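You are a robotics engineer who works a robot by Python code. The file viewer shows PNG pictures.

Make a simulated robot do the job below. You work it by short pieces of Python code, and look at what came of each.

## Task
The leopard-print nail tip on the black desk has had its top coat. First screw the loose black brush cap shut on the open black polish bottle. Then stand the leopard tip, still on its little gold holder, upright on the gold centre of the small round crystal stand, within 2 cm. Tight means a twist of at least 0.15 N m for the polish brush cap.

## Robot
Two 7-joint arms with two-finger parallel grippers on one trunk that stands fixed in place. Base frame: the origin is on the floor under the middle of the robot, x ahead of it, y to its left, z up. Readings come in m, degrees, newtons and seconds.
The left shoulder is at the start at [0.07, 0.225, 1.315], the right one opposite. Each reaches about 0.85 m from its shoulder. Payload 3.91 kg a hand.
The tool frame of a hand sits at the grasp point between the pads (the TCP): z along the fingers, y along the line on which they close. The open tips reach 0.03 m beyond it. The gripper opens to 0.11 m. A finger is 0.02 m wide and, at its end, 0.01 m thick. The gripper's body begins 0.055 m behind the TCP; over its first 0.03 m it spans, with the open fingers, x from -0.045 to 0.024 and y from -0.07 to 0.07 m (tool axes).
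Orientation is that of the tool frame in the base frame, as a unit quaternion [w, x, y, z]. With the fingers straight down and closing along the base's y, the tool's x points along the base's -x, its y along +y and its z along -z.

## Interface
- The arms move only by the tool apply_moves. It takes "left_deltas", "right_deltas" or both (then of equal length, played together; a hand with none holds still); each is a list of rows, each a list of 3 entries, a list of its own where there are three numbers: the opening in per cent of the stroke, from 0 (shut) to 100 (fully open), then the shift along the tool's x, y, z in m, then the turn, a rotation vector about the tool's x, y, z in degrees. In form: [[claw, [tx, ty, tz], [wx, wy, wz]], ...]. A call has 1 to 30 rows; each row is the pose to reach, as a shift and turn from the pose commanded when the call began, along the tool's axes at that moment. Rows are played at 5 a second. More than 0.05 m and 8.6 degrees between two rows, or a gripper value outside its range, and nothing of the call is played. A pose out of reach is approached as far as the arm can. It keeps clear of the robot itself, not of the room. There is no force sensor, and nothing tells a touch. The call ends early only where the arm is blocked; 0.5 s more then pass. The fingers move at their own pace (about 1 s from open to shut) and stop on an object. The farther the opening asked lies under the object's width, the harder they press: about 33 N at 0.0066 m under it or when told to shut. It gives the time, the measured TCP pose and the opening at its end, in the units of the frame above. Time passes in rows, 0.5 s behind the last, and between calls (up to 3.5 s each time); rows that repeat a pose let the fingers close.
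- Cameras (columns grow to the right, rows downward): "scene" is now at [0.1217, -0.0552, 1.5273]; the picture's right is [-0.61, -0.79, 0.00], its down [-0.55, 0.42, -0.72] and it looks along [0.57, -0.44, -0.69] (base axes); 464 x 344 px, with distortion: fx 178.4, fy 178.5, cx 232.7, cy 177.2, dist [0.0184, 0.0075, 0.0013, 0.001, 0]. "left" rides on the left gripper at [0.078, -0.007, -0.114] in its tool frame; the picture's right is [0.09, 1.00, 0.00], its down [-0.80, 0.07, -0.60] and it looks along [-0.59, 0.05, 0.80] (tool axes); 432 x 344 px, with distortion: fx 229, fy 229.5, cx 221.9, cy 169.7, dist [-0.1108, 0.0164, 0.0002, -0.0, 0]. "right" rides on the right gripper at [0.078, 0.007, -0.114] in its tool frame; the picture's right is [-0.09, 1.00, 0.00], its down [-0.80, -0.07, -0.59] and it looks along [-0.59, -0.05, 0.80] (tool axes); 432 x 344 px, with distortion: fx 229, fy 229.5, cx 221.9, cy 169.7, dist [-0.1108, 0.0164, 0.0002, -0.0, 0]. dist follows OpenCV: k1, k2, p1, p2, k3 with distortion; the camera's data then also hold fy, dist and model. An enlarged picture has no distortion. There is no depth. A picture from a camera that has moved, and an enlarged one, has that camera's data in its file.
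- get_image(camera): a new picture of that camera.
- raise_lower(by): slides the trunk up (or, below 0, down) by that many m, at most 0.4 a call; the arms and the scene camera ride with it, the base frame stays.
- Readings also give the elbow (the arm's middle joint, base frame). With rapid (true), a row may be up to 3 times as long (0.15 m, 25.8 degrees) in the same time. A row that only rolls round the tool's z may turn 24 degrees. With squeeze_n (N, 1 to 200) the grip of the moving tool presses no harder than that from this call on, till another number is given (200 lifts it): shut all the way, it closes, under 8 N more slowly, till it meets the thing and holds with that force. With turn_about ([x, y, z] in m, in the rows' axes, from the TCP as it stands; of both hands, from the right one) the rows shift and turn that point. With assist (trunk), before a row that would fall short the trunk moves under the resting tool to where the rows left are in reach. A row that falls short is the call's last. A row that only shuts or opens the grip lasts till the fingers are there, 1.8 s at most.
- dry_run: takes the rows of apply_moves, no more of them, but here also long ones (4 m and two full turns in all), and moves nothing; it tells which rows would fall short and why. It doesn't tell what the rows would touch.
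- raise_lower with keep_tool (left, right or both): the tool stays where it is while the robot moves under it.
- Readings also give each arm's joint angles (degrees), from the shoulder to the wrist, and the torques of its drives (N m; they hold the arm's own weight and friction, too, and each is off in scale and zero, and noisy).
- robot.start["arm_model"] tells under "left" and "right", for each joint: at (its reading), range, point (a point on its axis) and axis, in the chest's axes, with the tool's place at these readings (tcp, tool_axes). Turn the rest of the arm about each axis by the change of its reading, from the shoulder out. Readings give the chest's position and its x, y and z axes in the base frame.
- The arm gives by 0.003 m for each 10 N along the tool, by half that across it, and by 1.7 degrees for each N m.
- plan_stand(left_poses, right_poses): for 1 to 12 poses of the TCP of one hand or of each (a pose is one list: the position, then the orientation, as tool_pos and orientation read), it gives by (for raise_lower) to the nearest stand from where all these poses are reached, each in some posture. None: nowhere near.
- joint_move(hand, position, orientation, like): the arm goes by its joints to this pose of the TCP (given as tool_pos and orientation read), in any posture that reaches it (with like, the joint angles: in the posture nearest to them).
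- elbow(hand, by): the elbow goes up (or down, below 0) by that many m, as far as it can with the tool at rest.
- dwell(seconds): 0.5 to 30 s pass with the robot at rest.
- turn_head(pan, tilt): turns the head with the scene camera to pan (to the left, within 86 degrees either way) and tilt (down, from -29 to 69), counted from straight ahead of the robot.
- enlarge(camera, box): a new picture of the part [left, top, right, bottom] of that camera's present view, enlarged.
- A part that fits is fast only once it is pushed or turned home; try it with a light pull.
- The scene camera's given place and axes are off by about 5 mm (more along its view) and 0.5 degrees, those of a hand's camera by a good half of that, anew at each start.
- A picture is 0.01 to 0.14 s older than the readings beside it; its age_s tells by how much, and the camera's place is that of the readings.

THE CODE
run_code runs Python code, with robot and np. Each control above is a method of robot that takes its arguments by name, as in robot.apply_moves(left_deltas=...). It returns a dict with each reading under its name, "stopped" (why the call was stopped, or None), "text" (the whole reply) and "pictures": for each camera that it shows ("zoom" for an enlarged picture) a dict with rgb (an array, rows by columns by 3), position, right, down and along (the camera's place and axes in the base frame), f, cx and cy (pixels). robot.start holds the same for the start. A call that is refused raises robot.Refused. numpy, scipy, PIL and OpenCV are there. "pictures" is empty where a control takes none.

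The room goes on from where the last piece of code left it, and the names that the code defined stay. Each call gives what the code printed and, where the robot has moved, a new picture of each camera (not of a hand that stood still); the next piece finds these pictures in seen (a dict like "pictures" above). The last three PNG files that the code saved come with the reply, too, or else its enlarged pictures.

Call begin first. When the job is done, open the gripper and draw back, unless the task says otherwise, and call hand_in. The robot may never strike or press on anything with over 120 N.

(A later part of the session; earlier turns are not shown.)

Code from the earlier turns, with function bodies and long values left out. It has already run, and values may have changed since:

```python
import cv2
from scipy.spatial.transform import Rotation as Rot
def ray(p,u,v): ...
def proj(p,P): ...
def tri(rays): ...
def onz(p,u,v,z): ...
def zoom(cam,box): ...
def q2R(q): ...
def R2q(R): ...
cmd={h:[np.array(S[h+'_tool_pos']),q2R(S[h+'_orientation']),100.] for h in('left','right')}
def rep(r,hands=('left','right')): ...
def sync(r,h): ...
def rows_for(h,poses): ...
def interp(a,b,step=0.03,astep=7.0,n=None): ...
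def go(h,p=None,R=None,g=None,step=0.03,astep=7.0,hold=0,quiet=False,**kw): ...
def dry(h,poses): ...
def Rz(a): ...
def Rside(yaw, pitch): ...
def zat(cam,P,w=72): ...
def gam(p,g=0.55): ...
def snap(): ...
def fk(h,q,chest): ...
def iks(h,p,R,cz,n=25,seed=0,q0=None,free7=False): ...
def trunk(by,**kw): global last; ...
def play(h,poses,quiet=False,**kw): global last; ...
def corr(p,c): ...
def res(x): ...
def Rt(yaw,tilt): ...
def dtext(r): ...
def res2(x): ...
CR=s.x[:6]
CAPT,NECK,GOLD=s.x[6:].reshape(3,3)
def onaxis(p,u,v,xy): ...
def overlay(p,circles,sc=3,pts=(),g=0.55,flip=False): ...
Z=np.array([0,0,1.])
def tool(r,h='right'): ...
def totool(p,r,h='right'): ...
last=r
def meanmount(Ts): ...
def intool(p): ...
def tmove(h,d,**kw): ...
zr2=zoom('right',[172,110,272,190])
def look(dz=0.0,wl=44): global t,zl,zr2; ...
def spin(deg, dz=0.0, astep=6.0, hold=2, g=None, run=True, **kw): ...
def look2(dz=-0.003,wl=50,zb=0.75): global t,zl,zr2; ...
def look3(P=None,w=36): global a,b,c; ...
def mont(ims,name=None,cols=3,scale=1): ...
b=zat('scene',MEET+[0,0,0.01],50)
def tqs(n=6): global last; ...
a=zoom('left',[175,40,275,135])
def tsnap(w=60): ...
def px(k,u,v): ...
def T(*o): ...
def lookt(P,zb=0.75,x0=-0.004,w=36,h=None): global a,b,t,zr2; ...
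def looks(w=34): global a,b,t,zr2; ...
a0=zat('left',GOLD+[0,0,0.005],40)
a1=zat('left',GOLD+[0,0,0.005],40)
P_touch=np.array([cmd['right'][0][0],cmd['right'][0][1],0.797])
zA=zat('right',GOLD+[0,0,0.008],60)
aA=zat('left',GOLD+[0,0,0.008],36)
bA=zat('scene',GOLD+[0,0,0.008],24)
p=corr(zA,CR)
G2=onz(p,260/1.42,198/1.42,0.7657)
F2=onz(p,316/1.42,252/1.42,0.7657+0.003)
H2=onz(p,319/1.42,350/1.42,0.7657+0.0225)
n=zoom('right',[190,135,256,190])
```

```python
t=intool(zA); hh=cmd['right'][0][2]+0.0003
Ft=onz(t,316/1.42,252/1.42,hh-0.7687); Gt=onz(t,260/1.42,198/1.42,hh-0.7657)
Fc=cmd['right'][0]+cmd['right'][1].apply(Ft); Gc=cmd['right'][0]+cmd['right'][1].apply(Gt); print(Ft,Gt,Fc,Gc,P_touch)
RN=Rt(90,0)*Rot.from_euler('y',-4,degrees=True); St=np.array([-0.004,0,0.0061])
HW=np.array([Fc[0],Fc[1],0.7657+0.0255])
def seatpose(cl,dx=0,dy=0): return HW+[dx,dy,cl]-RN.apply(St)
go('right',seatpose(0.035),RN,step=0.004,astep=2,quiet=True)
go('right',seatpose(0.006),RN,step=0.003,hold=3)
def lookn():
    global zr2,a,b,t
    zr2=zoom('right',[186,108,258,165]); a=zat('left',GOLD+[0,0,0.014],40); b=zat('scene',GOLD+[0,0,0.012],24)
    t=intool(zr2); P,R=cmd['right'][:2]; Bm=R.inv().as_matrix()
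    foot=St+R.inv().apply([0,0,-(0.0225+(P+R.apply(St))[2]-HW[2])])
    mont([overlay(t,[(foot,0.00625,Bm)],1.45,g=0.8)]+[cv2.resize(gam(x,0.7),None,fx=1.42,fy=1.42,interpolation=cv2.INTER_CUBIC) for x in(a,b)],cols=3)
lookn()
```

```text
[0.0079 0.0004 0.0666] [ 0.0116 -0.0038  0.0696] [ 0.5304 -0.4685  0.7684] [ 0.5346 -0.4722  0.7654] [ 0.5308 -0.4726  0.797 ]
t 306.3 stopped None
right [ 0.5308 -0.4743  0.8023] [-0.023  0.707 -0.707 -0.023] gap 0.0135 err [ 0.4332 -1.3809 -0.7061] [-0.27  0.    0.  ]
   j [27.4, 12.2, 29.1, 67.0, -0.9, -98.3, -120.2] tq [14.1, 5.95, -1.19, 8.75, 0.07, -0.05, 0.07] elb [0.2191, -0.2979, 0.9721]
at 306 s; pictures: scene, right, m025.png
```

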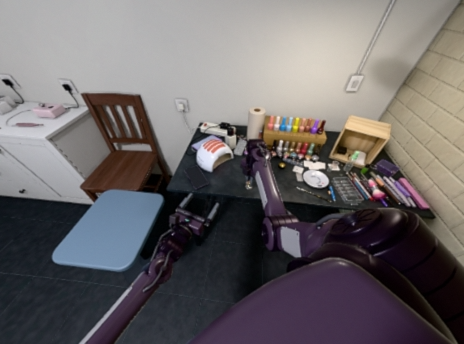

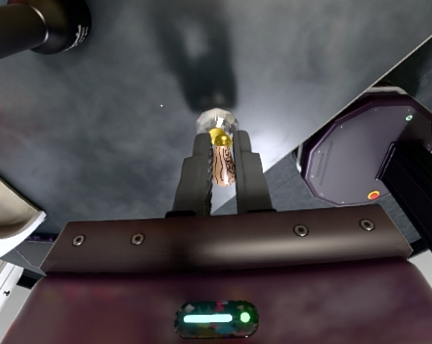

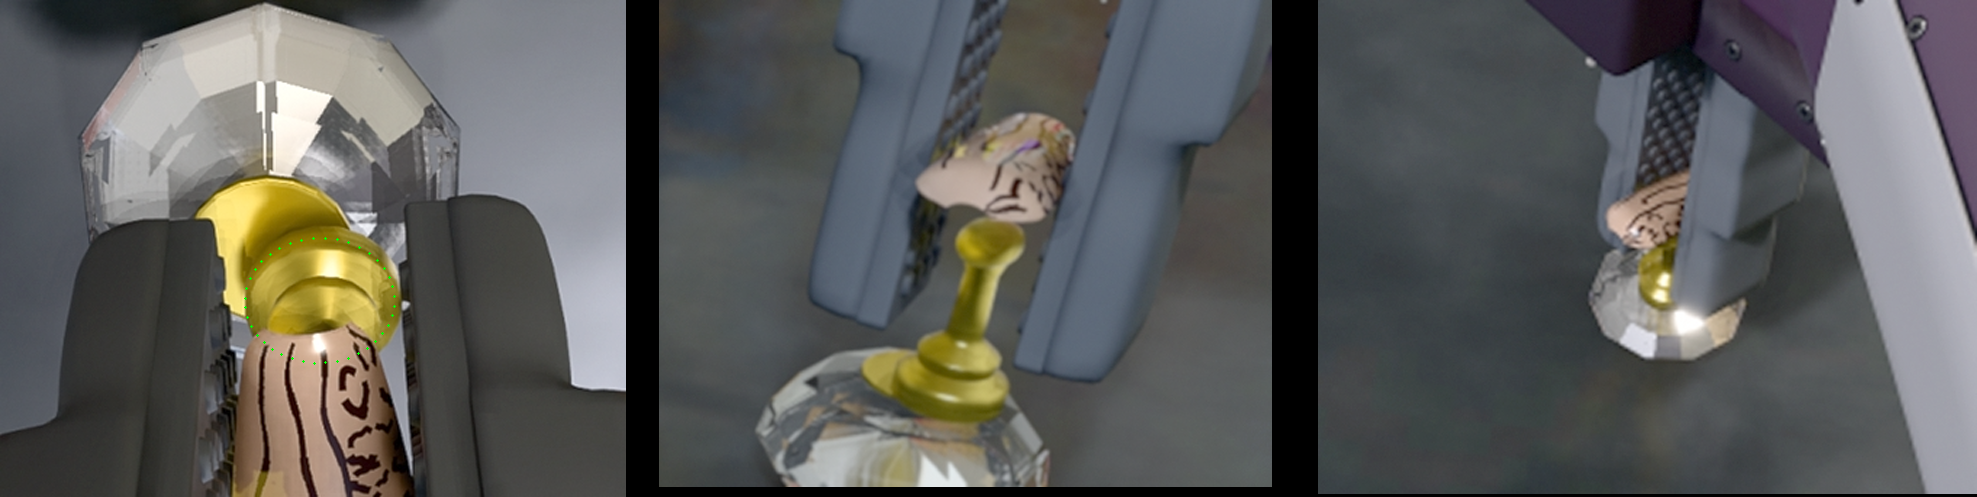

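```python
HW[:2]+=RN.apply([0.0003,0.0002,0])[:2]
go('right',seatpose(0.002),RN,step=0.001,hold=3)
lookn()
```

```text
t 308.0 stopped None
right [ 0.5316 -0.4746  0.7999] [-0.023  0.707 -0.707 -0.023] gap 0.0135 err [ 1.4332 -1.3817  0.8939] [-0.27  0.    0.  ]
   j [27.4, 12.3, 29.2, 66.4, -1.0, -97.7, -120.2] tq [14.69, 6.7, -1.1, 8.55, 0.05, 0.02, 0.08] elb [0.2191, -0.2979, 0.9721]
at 308 s; pictures: scene, right, m026.png
```

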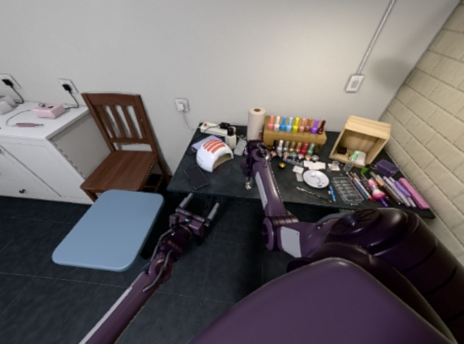

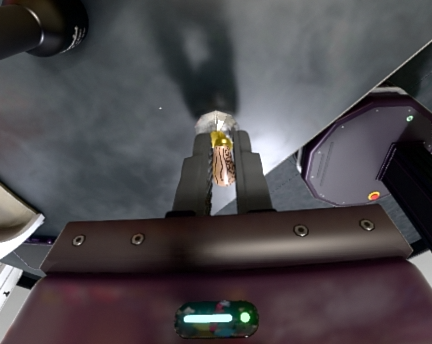

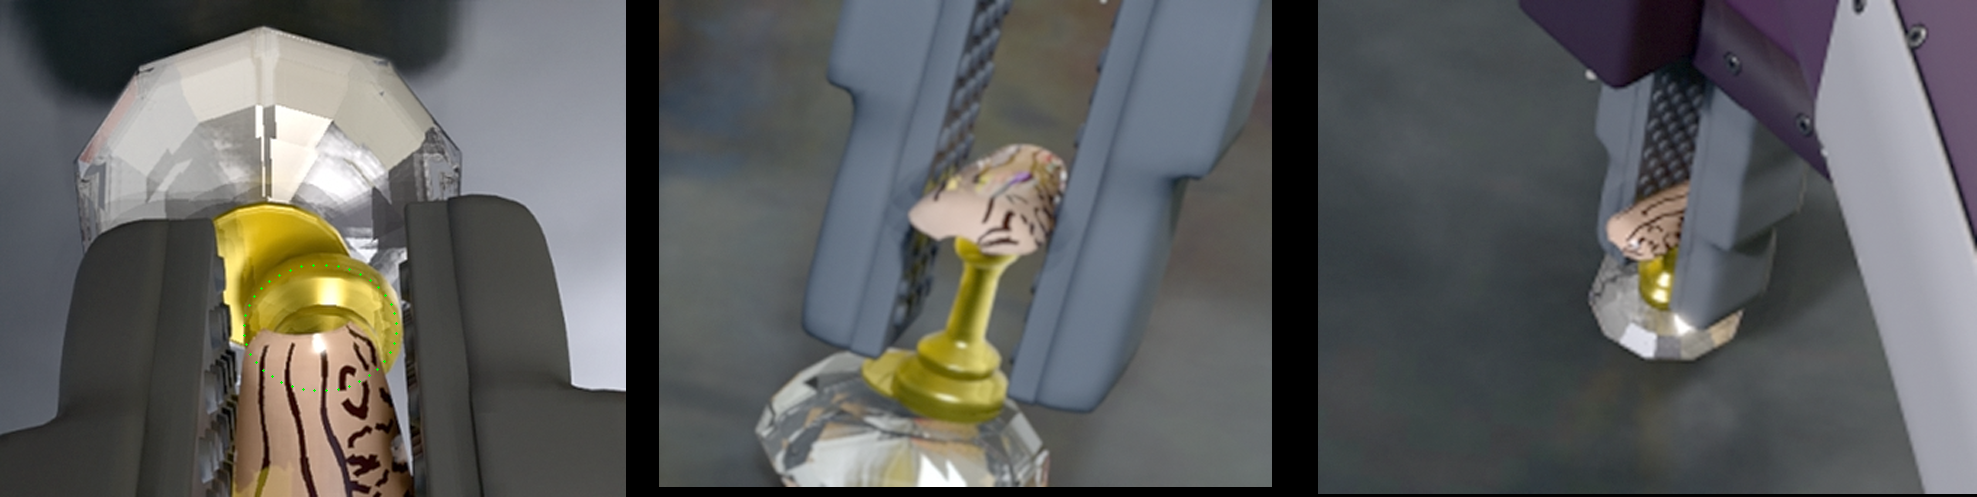

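```python
go('right',seatpose(0.0004),RN,step=0.0005,hold=2)
lookn()
```

```text
t 309.3 stopped None
right [ 0.531  -0.4744  0.7977] [-0.023  0.707 -0.707 -0.023] gap 0.0135 err [ 0.8332 -1.1817  0.2939] [-0.27  0.    0.  ]
   j [27.3, 12.3, 29.3, 66.0, -1.1, -97.3, -120.2] tq [14.27, 6.76, -1.05, 8.55, 0.06, 0.05, 0.07] elb [0.2191, -0.2979, 0.9721]
at 309 s; pictures: scene, m027.png
```

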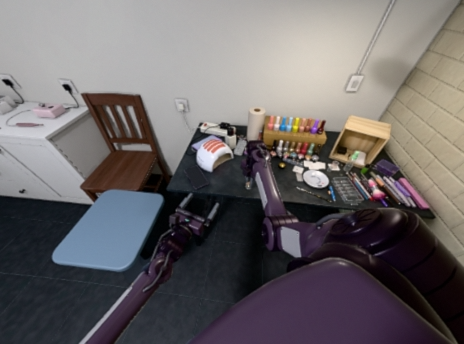

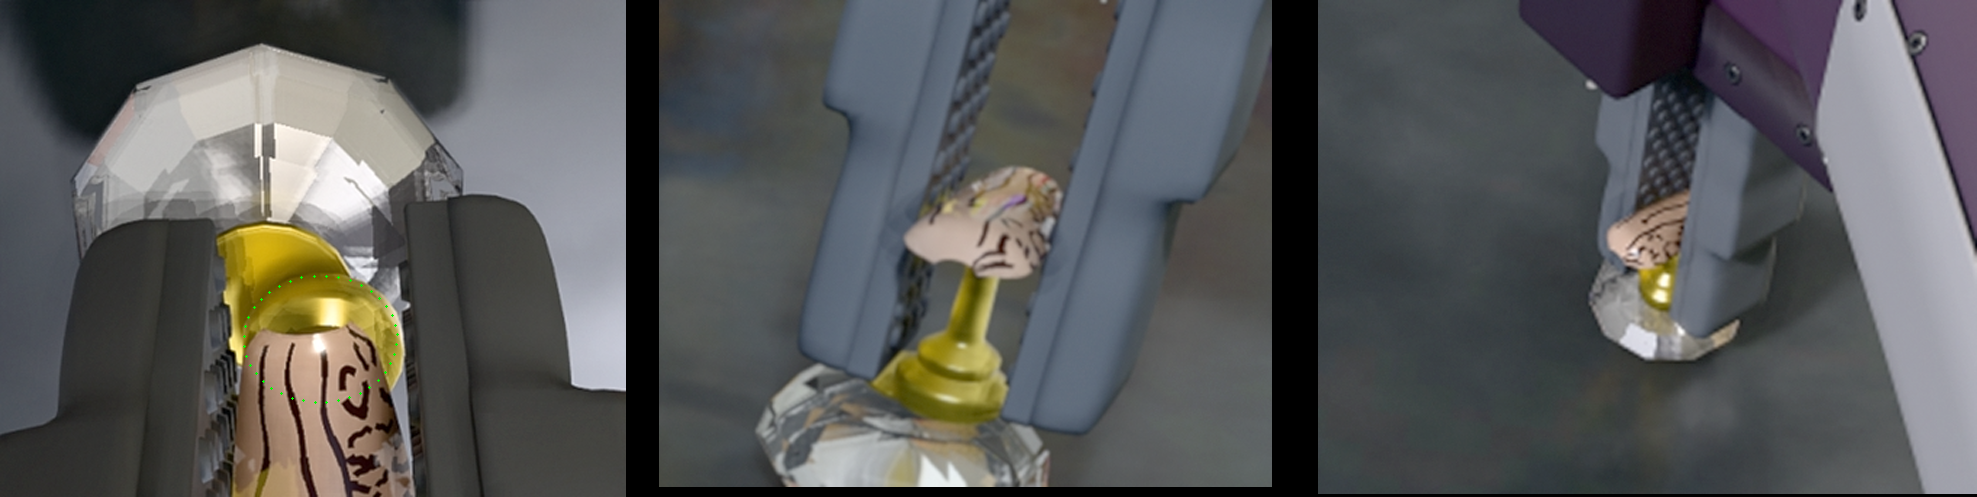

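```python
go('right',seatpose(0.0004,dx=0.002),RN,step=0.0004,hold=2)
lookn()
```

```text
t 311.0 stopped None
right [ 0.5331 -0.4726  0.7971] [-0.023  0.707 -0.707 -0.023] gap 0.0135 err [ 0.9332  0.6183 -0.3061] [-0.27  0.    0.  ]
   j [27.6, 12.3, 29.0, 65.6, -1.1, -97.2, -120.0] tq [14.86, 6.54, -1.0, 8.75, 0.04, 0.03, 0.06] elb [0.2221, -0.2994, 0.9763]
at 311 s; pictures: scene, m028.png
```

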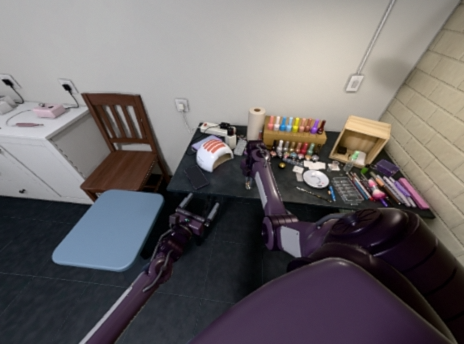

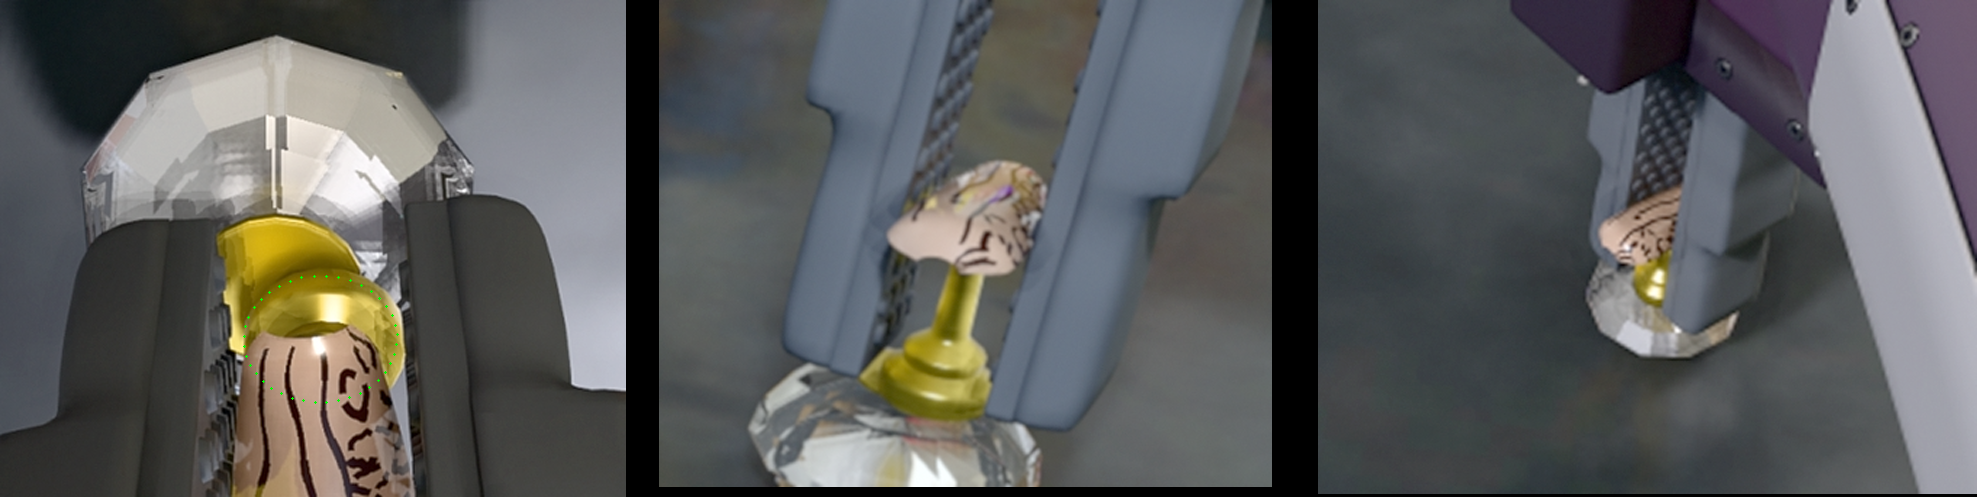

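```python
go('right',seatpose(0.0032,dx=0.002),RN,step=0.0005,hold=2)
lookn()
```

```text
t 312.7 stopped None
right [ 0.5319 -0.4746  0.799 ] [-0.023  0.707 -0.707 -0.023] gap 0.0135 err [-0.2668 -1.3817 -1.2061] [-0.27  0.    0.  ]
   j [27.6, 12.3, 29.1, 66.2, -1.2, -97.7, -120.0] tq [14.87, 6.56, -1.21, 8.28, 0.05, 0.01, 0.07] elb [0.2221, -0.2994, 0.9763]
at 313 s; pictures: scene, right, m029.png
```

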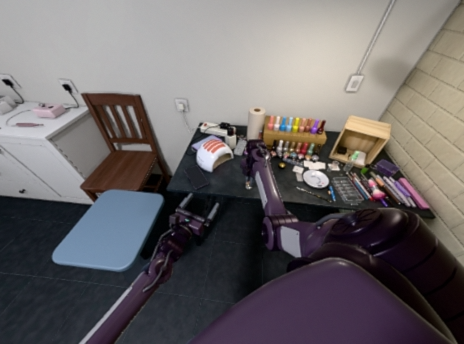

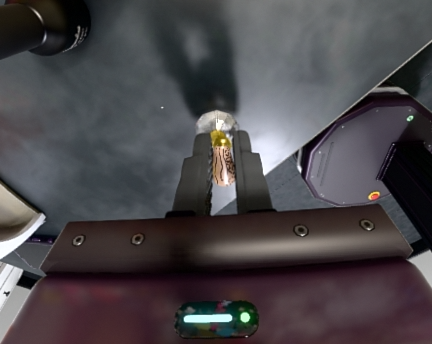

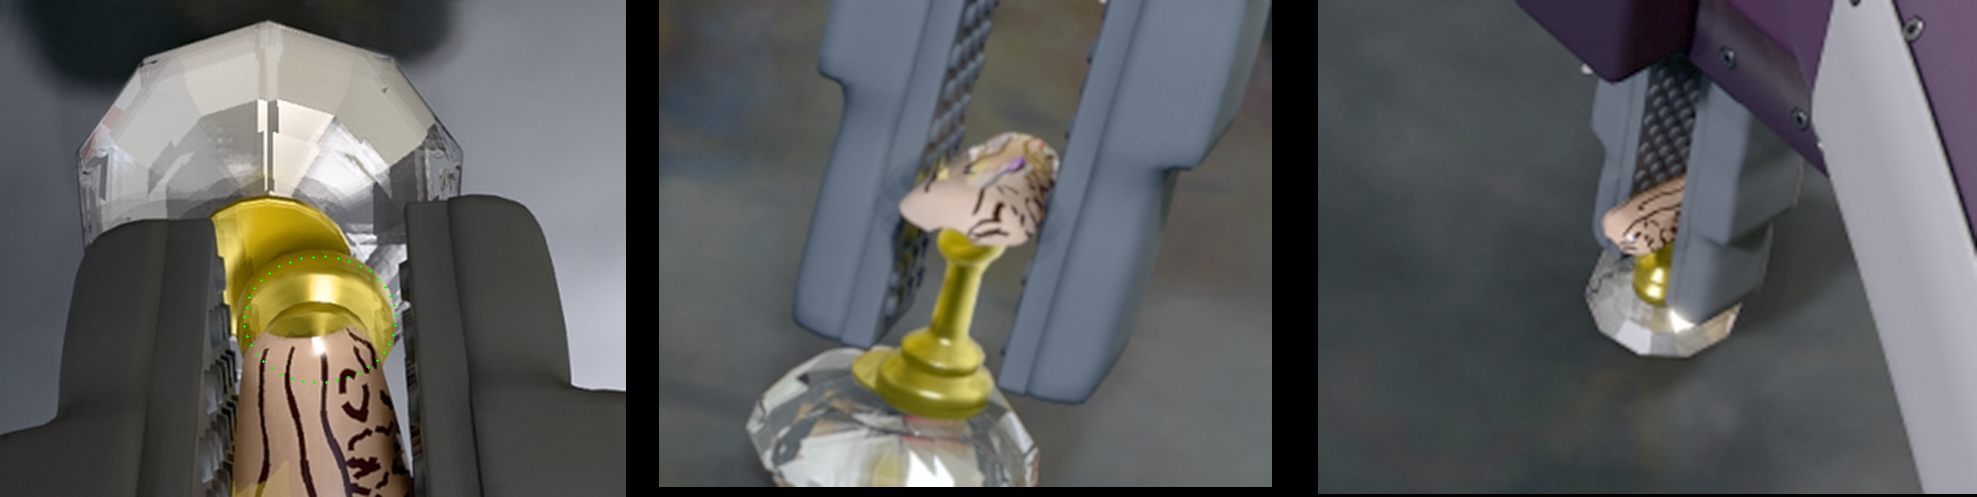

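```python
go('right',seatpose(0.0014,dx=0.0026),RN,step=0.0005,hold=2)
lookn()
```

```text
t 314.1 stopped None
right [ 0.5329 -0.473   0.7986] [-0.023  0.707 -0.707 -0.023] gap 0.0135 err [0.1332 0.2183 0.1939] [-0.27  0.    0.  ]
   j [27.6, 12.3, 29.0, 65.8, -1.2, -97.3, -119.9] tq [14.28, 6.23, -1.03, 8.67, 0.03, 0.01, 0.06] elb [0.2221, -0.2994, 0.9763]
at 314 s; pictures: scene, m030.png
```

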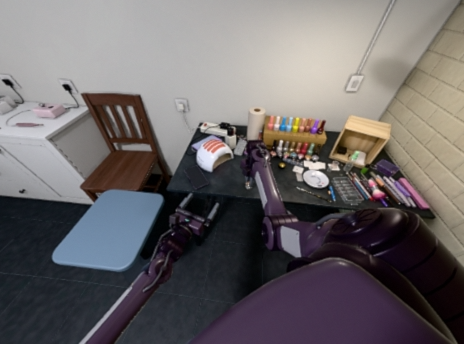

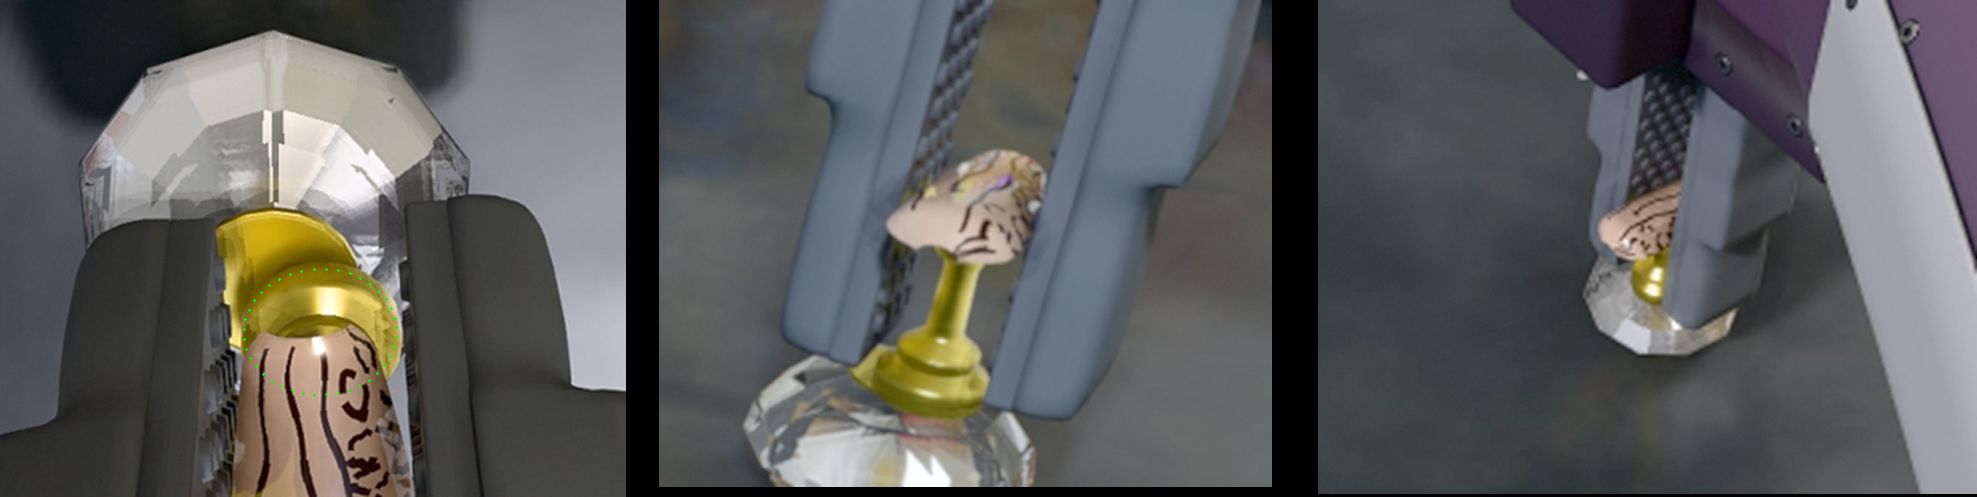

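```python
pl=robot.get_image(camera='left')['pictures']['left']; u,v=proj(pl,GOLD+[0,0,0.005]); print(u,v)
LB=[int(u)-36,int(v)-28,int(u)+24,int(v)+20]
def lz(): return zoom('left',LB)
def rz(): return zoom('right',[186,104,258,161])
l0,r0=lz(),rz()
go('right',seatpose(0.0014,dx=0.0041),RN,step=0.0004,hold=2)
l1,r1=lz(),rz()
def up(x,s=2,g=0.7): return cv2.resize(gam(x,g),None,fx=s,fy=s,interpolation=cv2.INTER_CUBIC)
mont([up(l0),up(l1),up(r0),up(r1)],cols=2)
```

```text
286.15288587104175 124.2633020954705
t 315.4 stopped None
right [ 0.5356 -0.474   0.7981] [-0.023  0.707 -0.707 -0.023] gap 0.0135 err [ 1.3332 -0.7817 -0.3061] [-0.27  0.    0.  ]
   j [28.0, 12.5, 28.8, 65.2, -1.2, -97.2, -119.8] tq [14.56, 6.28, -1.31, 8.66, 0.05, 0.01, 0.07] elb [0.2189, -0.2985, 0.9775]
at 315 s; pictures: scene, m031.png
```

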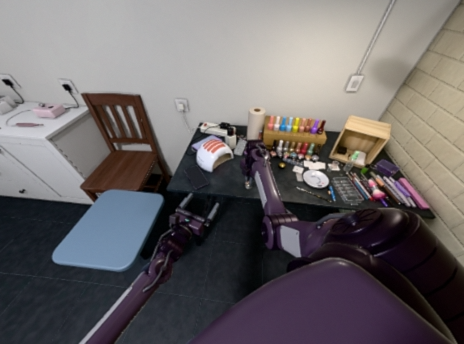

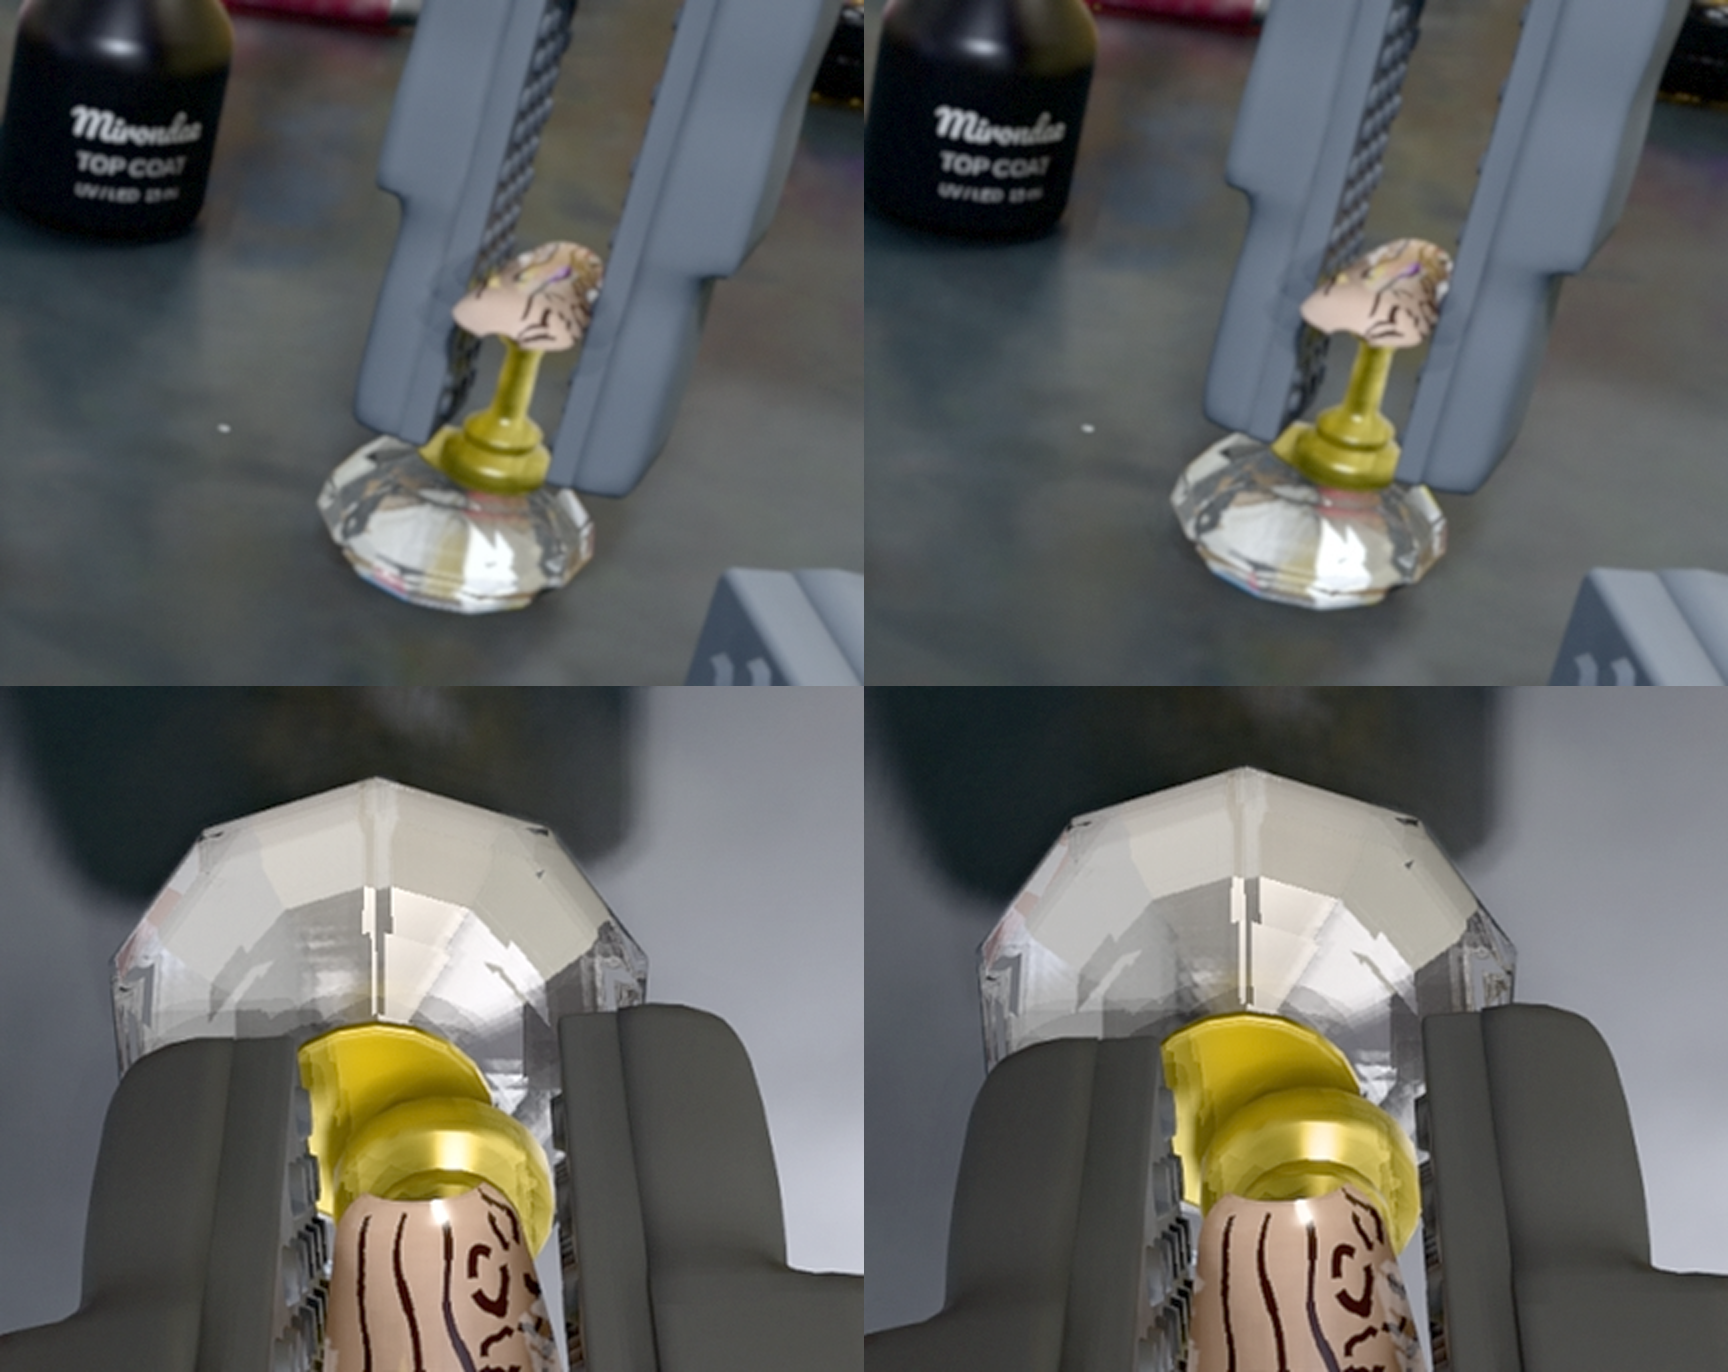

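```python
go('right',g=0,hold=2,squeeze_n=15)
HW[0]+=0.0041; HW[:2]+=RN.apply([0.0006,0.0003,0])[:2]
go('right',seatpose(0.0005),RN,step=0.0004,hold=2)
l0,r0=lz(),rz(); tq0=tqs(2)[1]
go('right',seatpose(-0.0006),RN,step=0.0004,hold=1)
tq=tqs(2)[1]; print((tq-tq0).round(2))
l1,r1=lz(),rz()
mont([up(l0),up(l1),up(r0),up(r1)],cols=2)
```

```text
t 316.1 stopped None
right [ 0.5351 -0.4737  0.7978] [ 0.023 -0.706  0.707  0.023] gap 0.0129 err [ 0.8332 -0.4817 -0.6061] [-0.27  0.   -0.08]
   j [27.9, 12.4, 28.9, 65.3, -1.2, -97.3, -119.8] tq [14.68, 6.34, -1.17, 8.45, 0.07, -0.02, 0.07] elb [0.2189, -0.2985, 0.9775]
t 317.2 stopped None
right [ 0.5348 -0.4738  0.7965] [ 0.023 -0.706  0.707  0.023] gap 0.0129 err [ 0.8332  0.0169 -1.0061] [-0.27  0.   -0.08]
   j [28.1, 12.6, 29.0, 64.9, -1.2, -97.0, -119.9] tq [15.19, 7.02, -1.0, 8.35, 0.01, 0.02, 0.04] elb [0.2219, -0.3, 0.9772]
t 319.3 stopped None
right [ 0.5344 -0.4736  0.7964] [ 0.023 -0.706  0.707  0.023] gap 0.0129 err [ 0.4332  0.2169 -0.0061] [-0.27  0.   -0.08]
   j [27.9, 12.5, 29.0, 65.1, -1.3, -97.0, -119.9] tq [14.14, 6.14, -0.93, 8.72, 0.04, -0.05, 0.07] elb [0.2243, -0.298, 0.9755]
[-0.1   0.09  0.   -0.18  0.   -0.03  0.01]
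at 320 s; pictures: scene, m032.png
```

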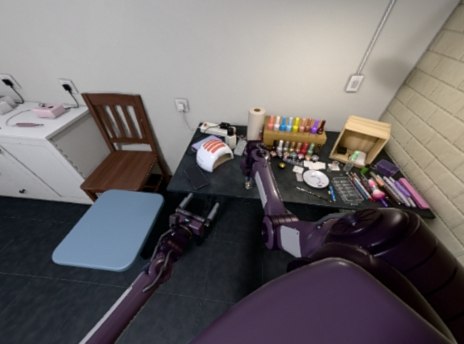

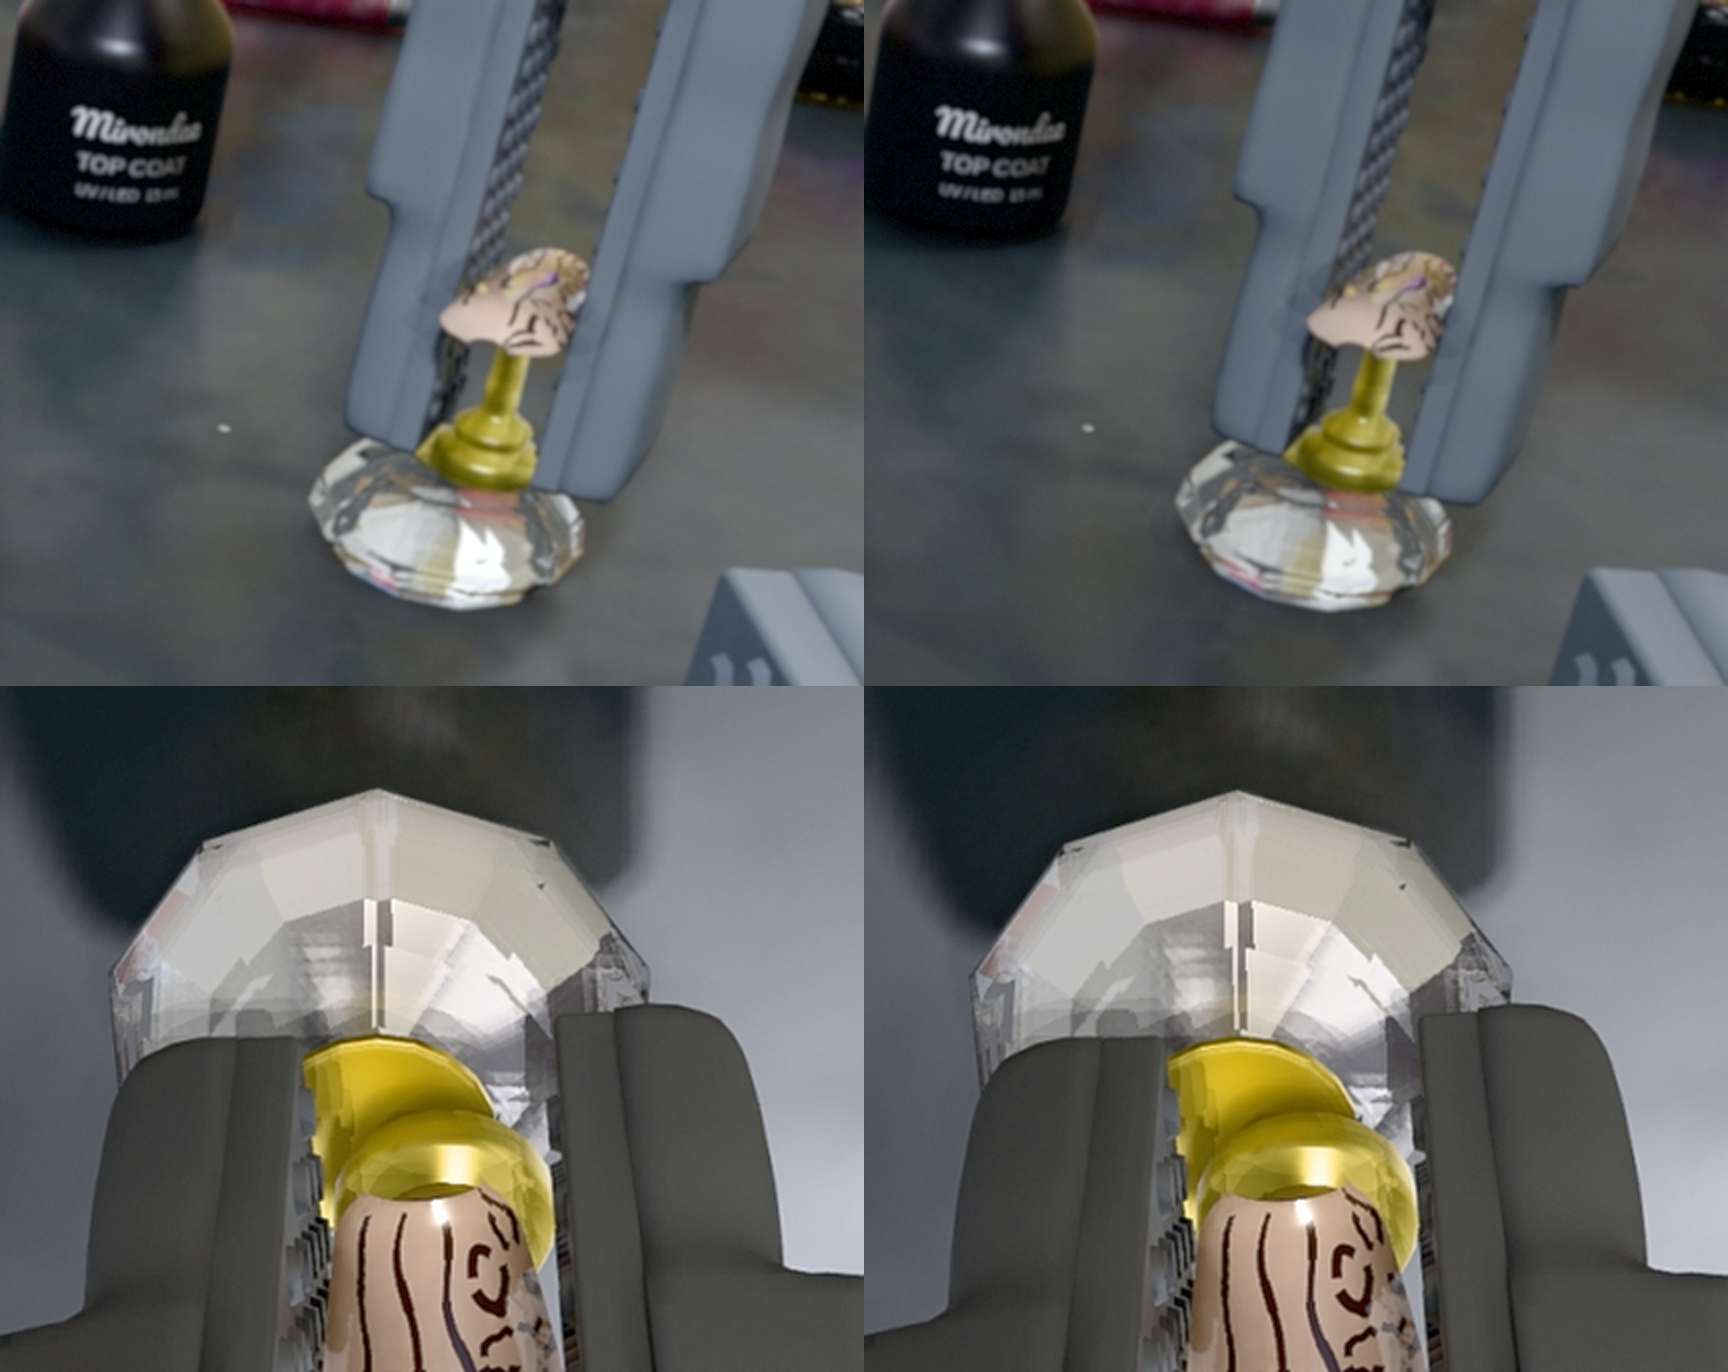

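```python
for cl in(-0.0013,-0.002):
    go('right',seatpose(cl),RN,step=0.0004,hold=1,quiet=True)
    tq=tqs(1)[1]; print(cl,last['right_tool_pos'],(tq-tq0).round(2))
l0,r0=l1,r1
l1,r1=lz(),rz()
mont([up(l0),up(l1),up(r0),up(r1)],cols=2)
```

```text
-0.0013 [0.5337, -0.474, 0.7957] [-0.09  0.09  0.04 -0.08  0.01 -0.01 -0.02]
-0.002 [0.5347, -0.4741, 0.7959] [-0.8  -0.53  0.08 -0.6   0.01  0.    0.01]
at 323 s; pictures: scene, m033.png
```

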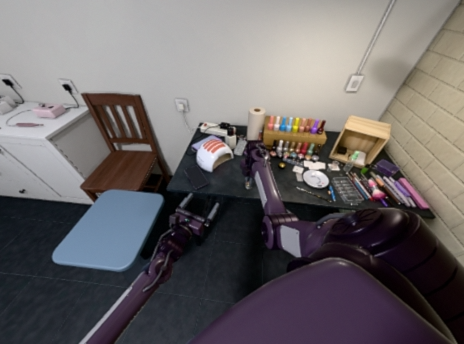

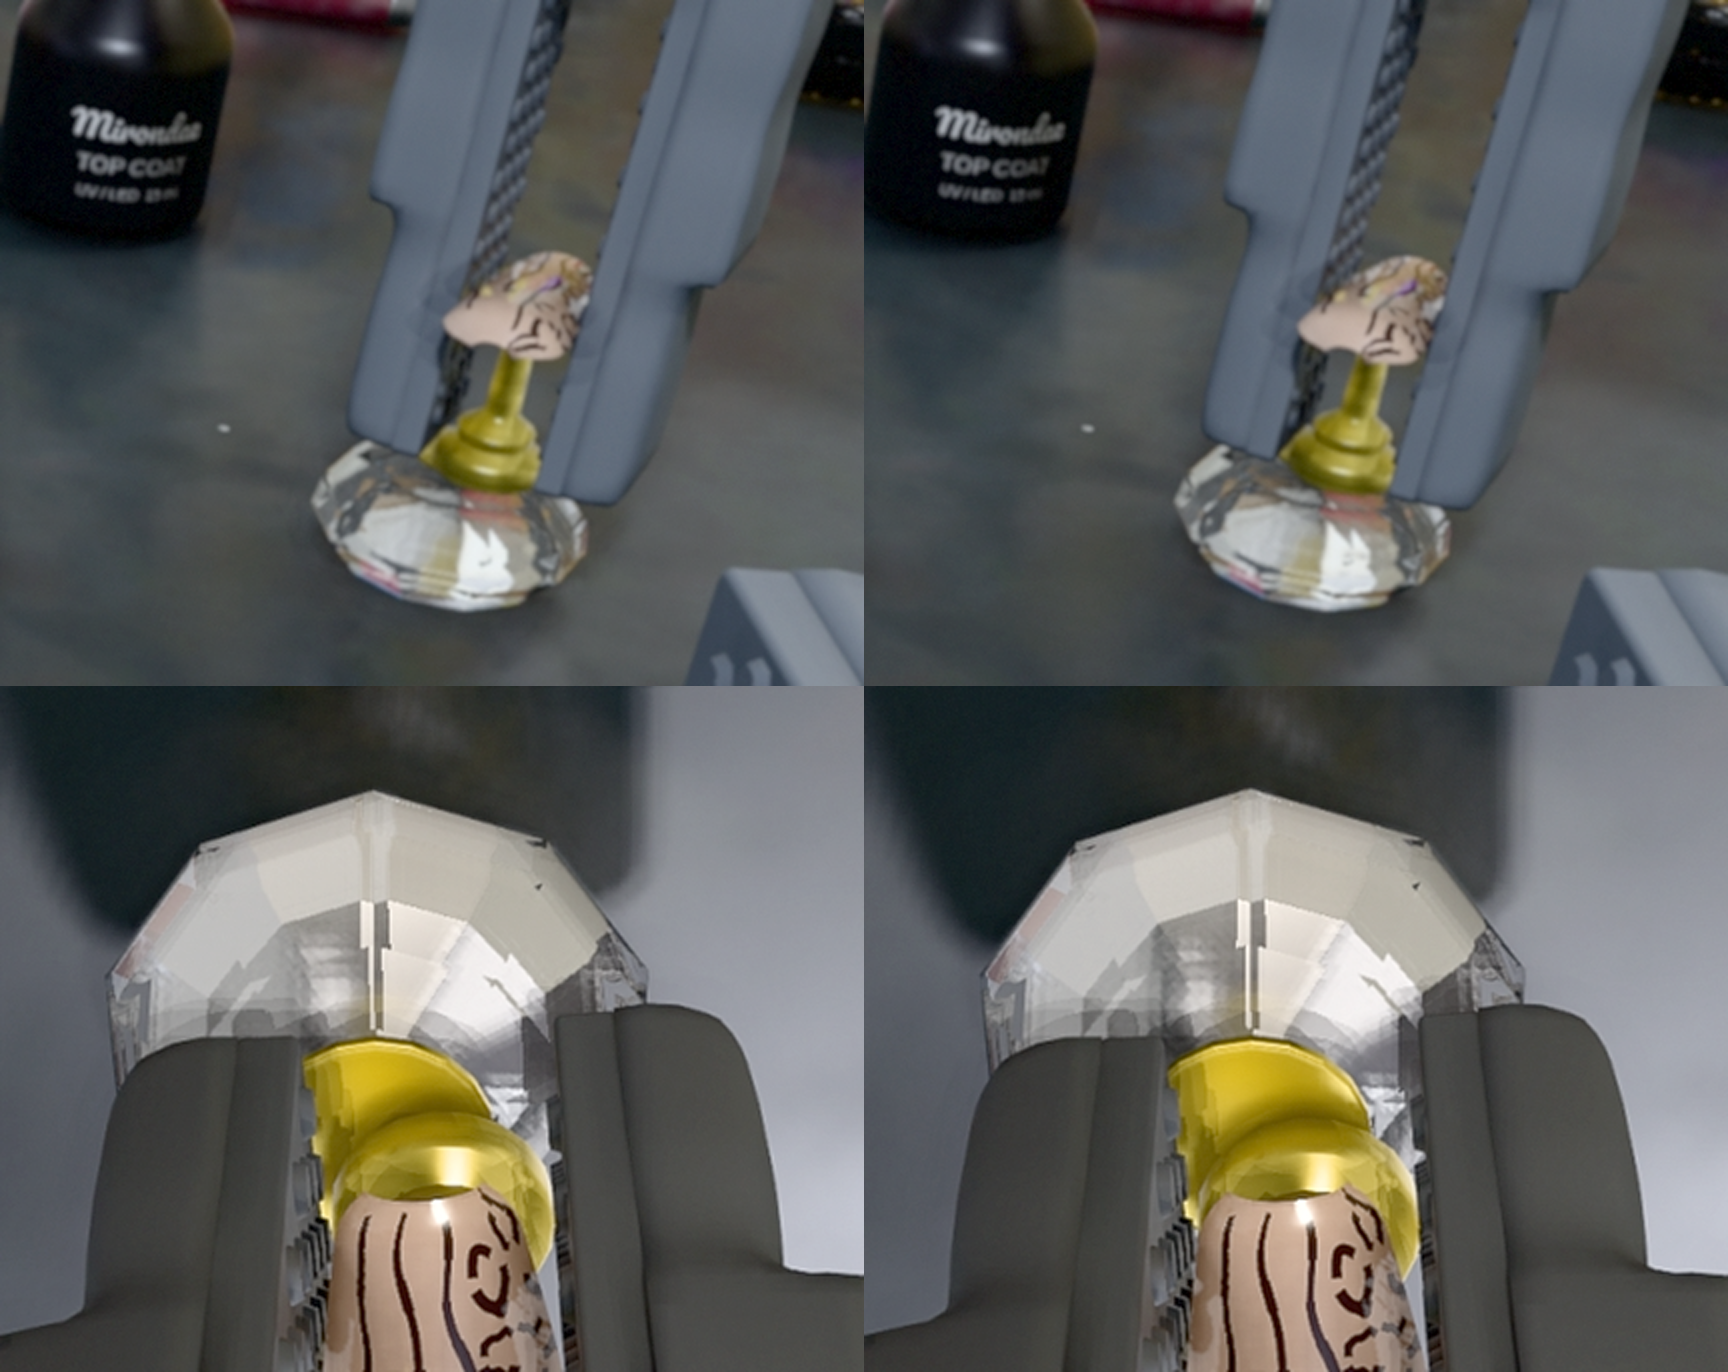

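```python
go('right',seatpose(0.0028),RN,step=0.0005,hold=2)
l0,r0=l1,r1
l1,r1=lz(),rz()
mont([up(l0),up(l1),up(r0),up(r1)],cols=2)
```

```text
t 325.2 stopped None
right [ 0.5357 -0.4744  0.7991] [-0.023  0.707 -0.707 -0.023] gap 0.0129 err [ 1.7332 -0.5831 -0.7061] [-0.27  0.    0.  ]
   j [28.2, 12.6, 29.0, 65.1, -1.3, -97.4, -119.8] tq [14.89, 6.95, -1.13, 8.58, 0.05, 0.02, 0.06] elb [0.2228, -0.2993, 0.9756]
at 325 s; pictures: scene, right, m034.png
```

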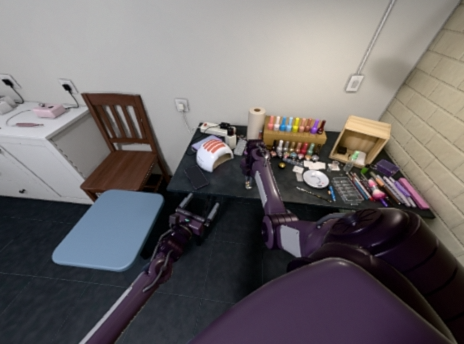

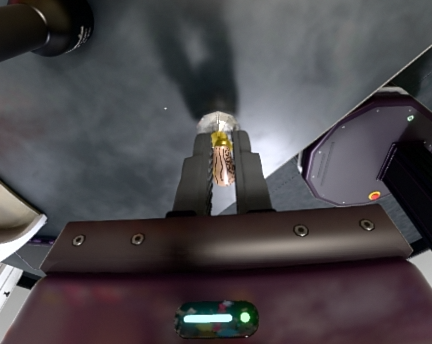

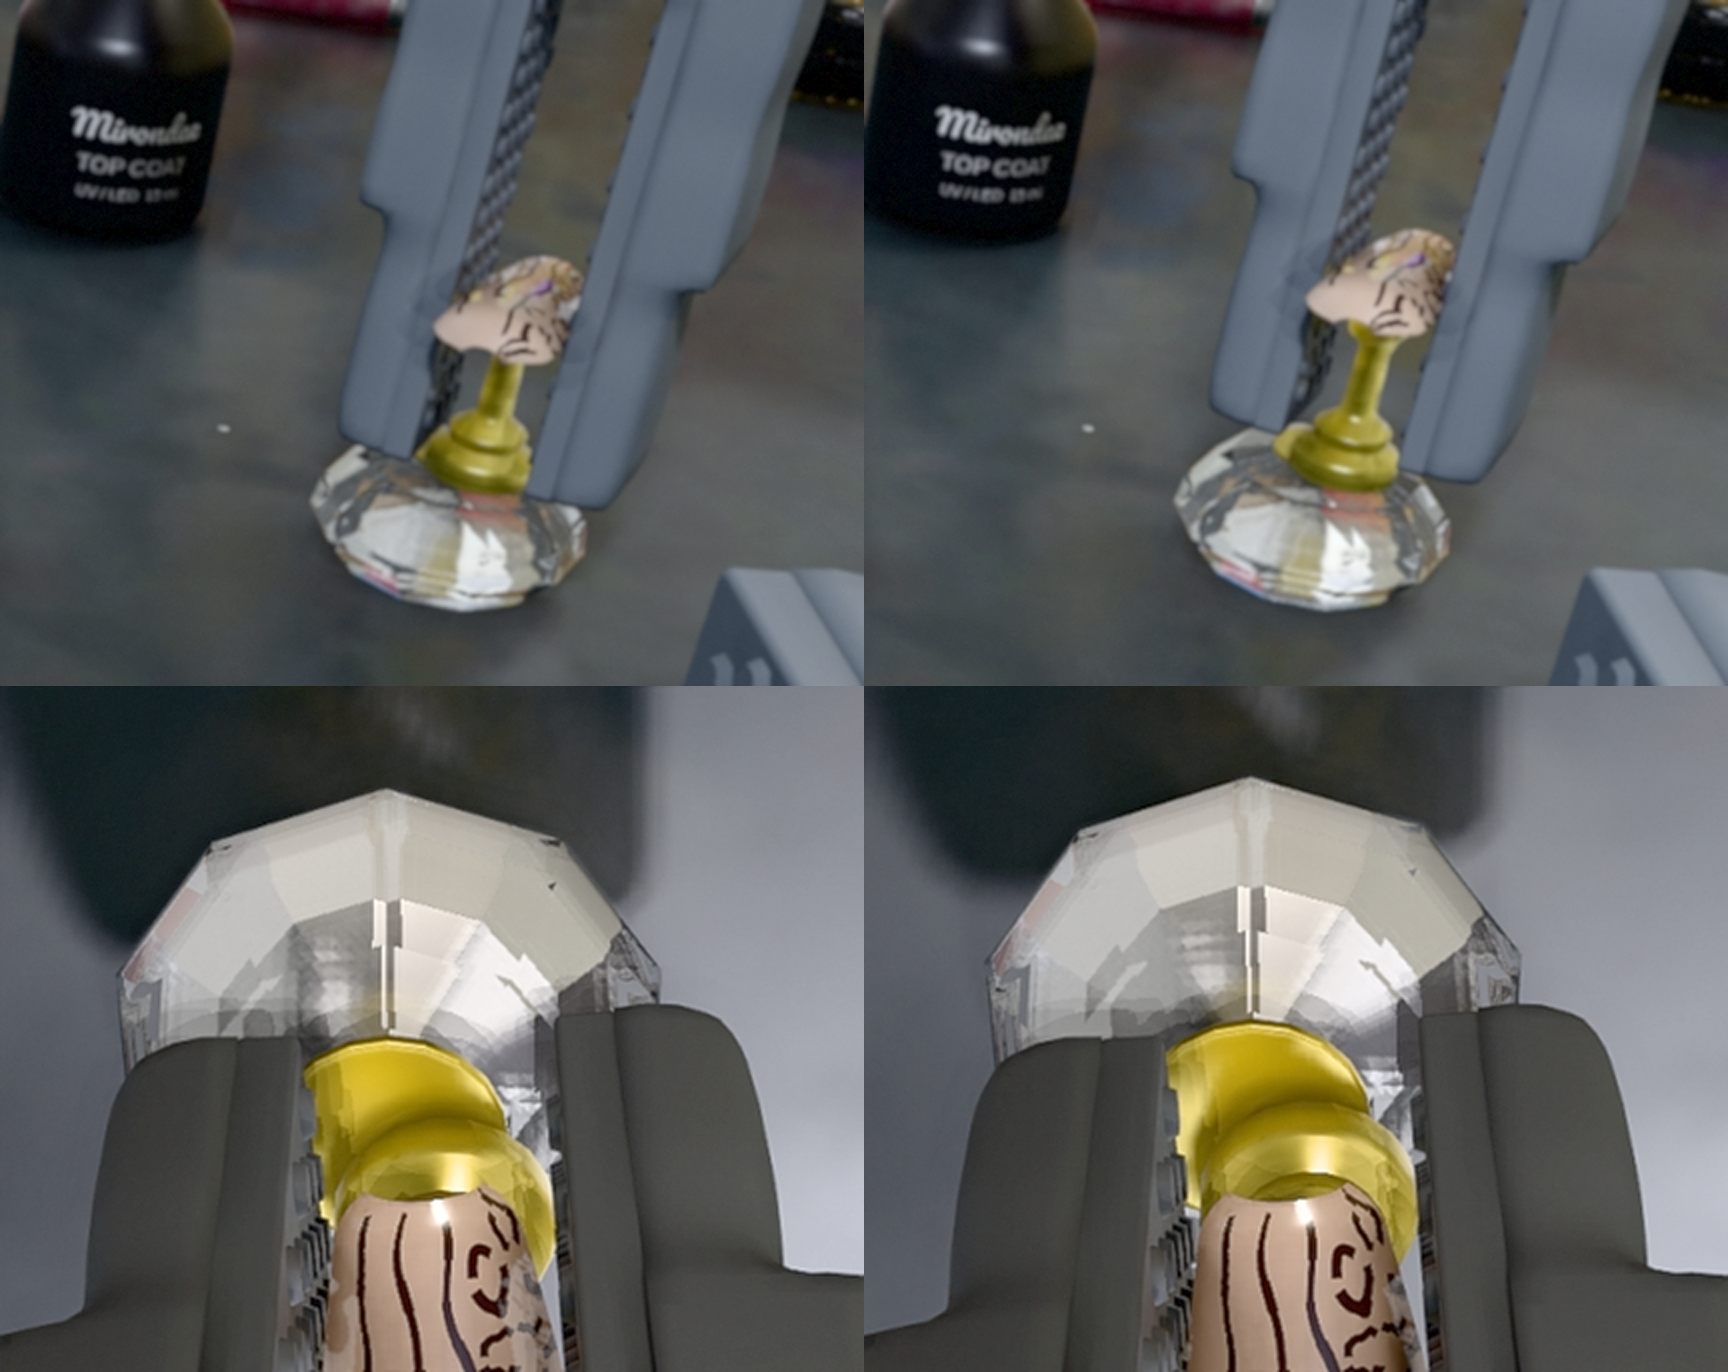

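```python
go('right',seatpose(-0.0018),RN,step=0.0005,hold=1,quiet=True)
tq=tqs(1)[1]; print((tq-tq0).round(2))
l0,r0=lz(),rz()
HW[:2]+=Rt(90,0).apply([0.0015,-0.0013,0])[:2]
go('right',seatpose(-0.0018),RN,step=0.0003,hold=1)
tq=tqs(1)[1]; print((tq-tq0).round(2))
l1,r1=lz(),rz()
mont([up(l0),up(l1),up(r0),up(r1)],cols=2)
```

```text
[-0.52 -0.21  0.02 -0.23 -0.    0.03 -0.01]
t 329.7 stopped None
right [ 0.5369 -0.4759  0.7967] [ 0.023 -0.706  0.708  0.025] gap 0.0129 err [ 1.6332 -0.5831  1.4939] [-0.11  0.17 -0.16]
   j [28.5, 12.8, 29.0, 64.0, -1.5, -96.7, -119.7] tq [14.06, 6.71, -1.11, 7.43, 0.0, 0.18, 0.06] elb [0.2234, -0.3001, 0.9794]
[-1.13 -0.24  0.18 -1.34  0.01  0.1  -0.02]
at 330 s; pictures: scene, left, m035.png
```

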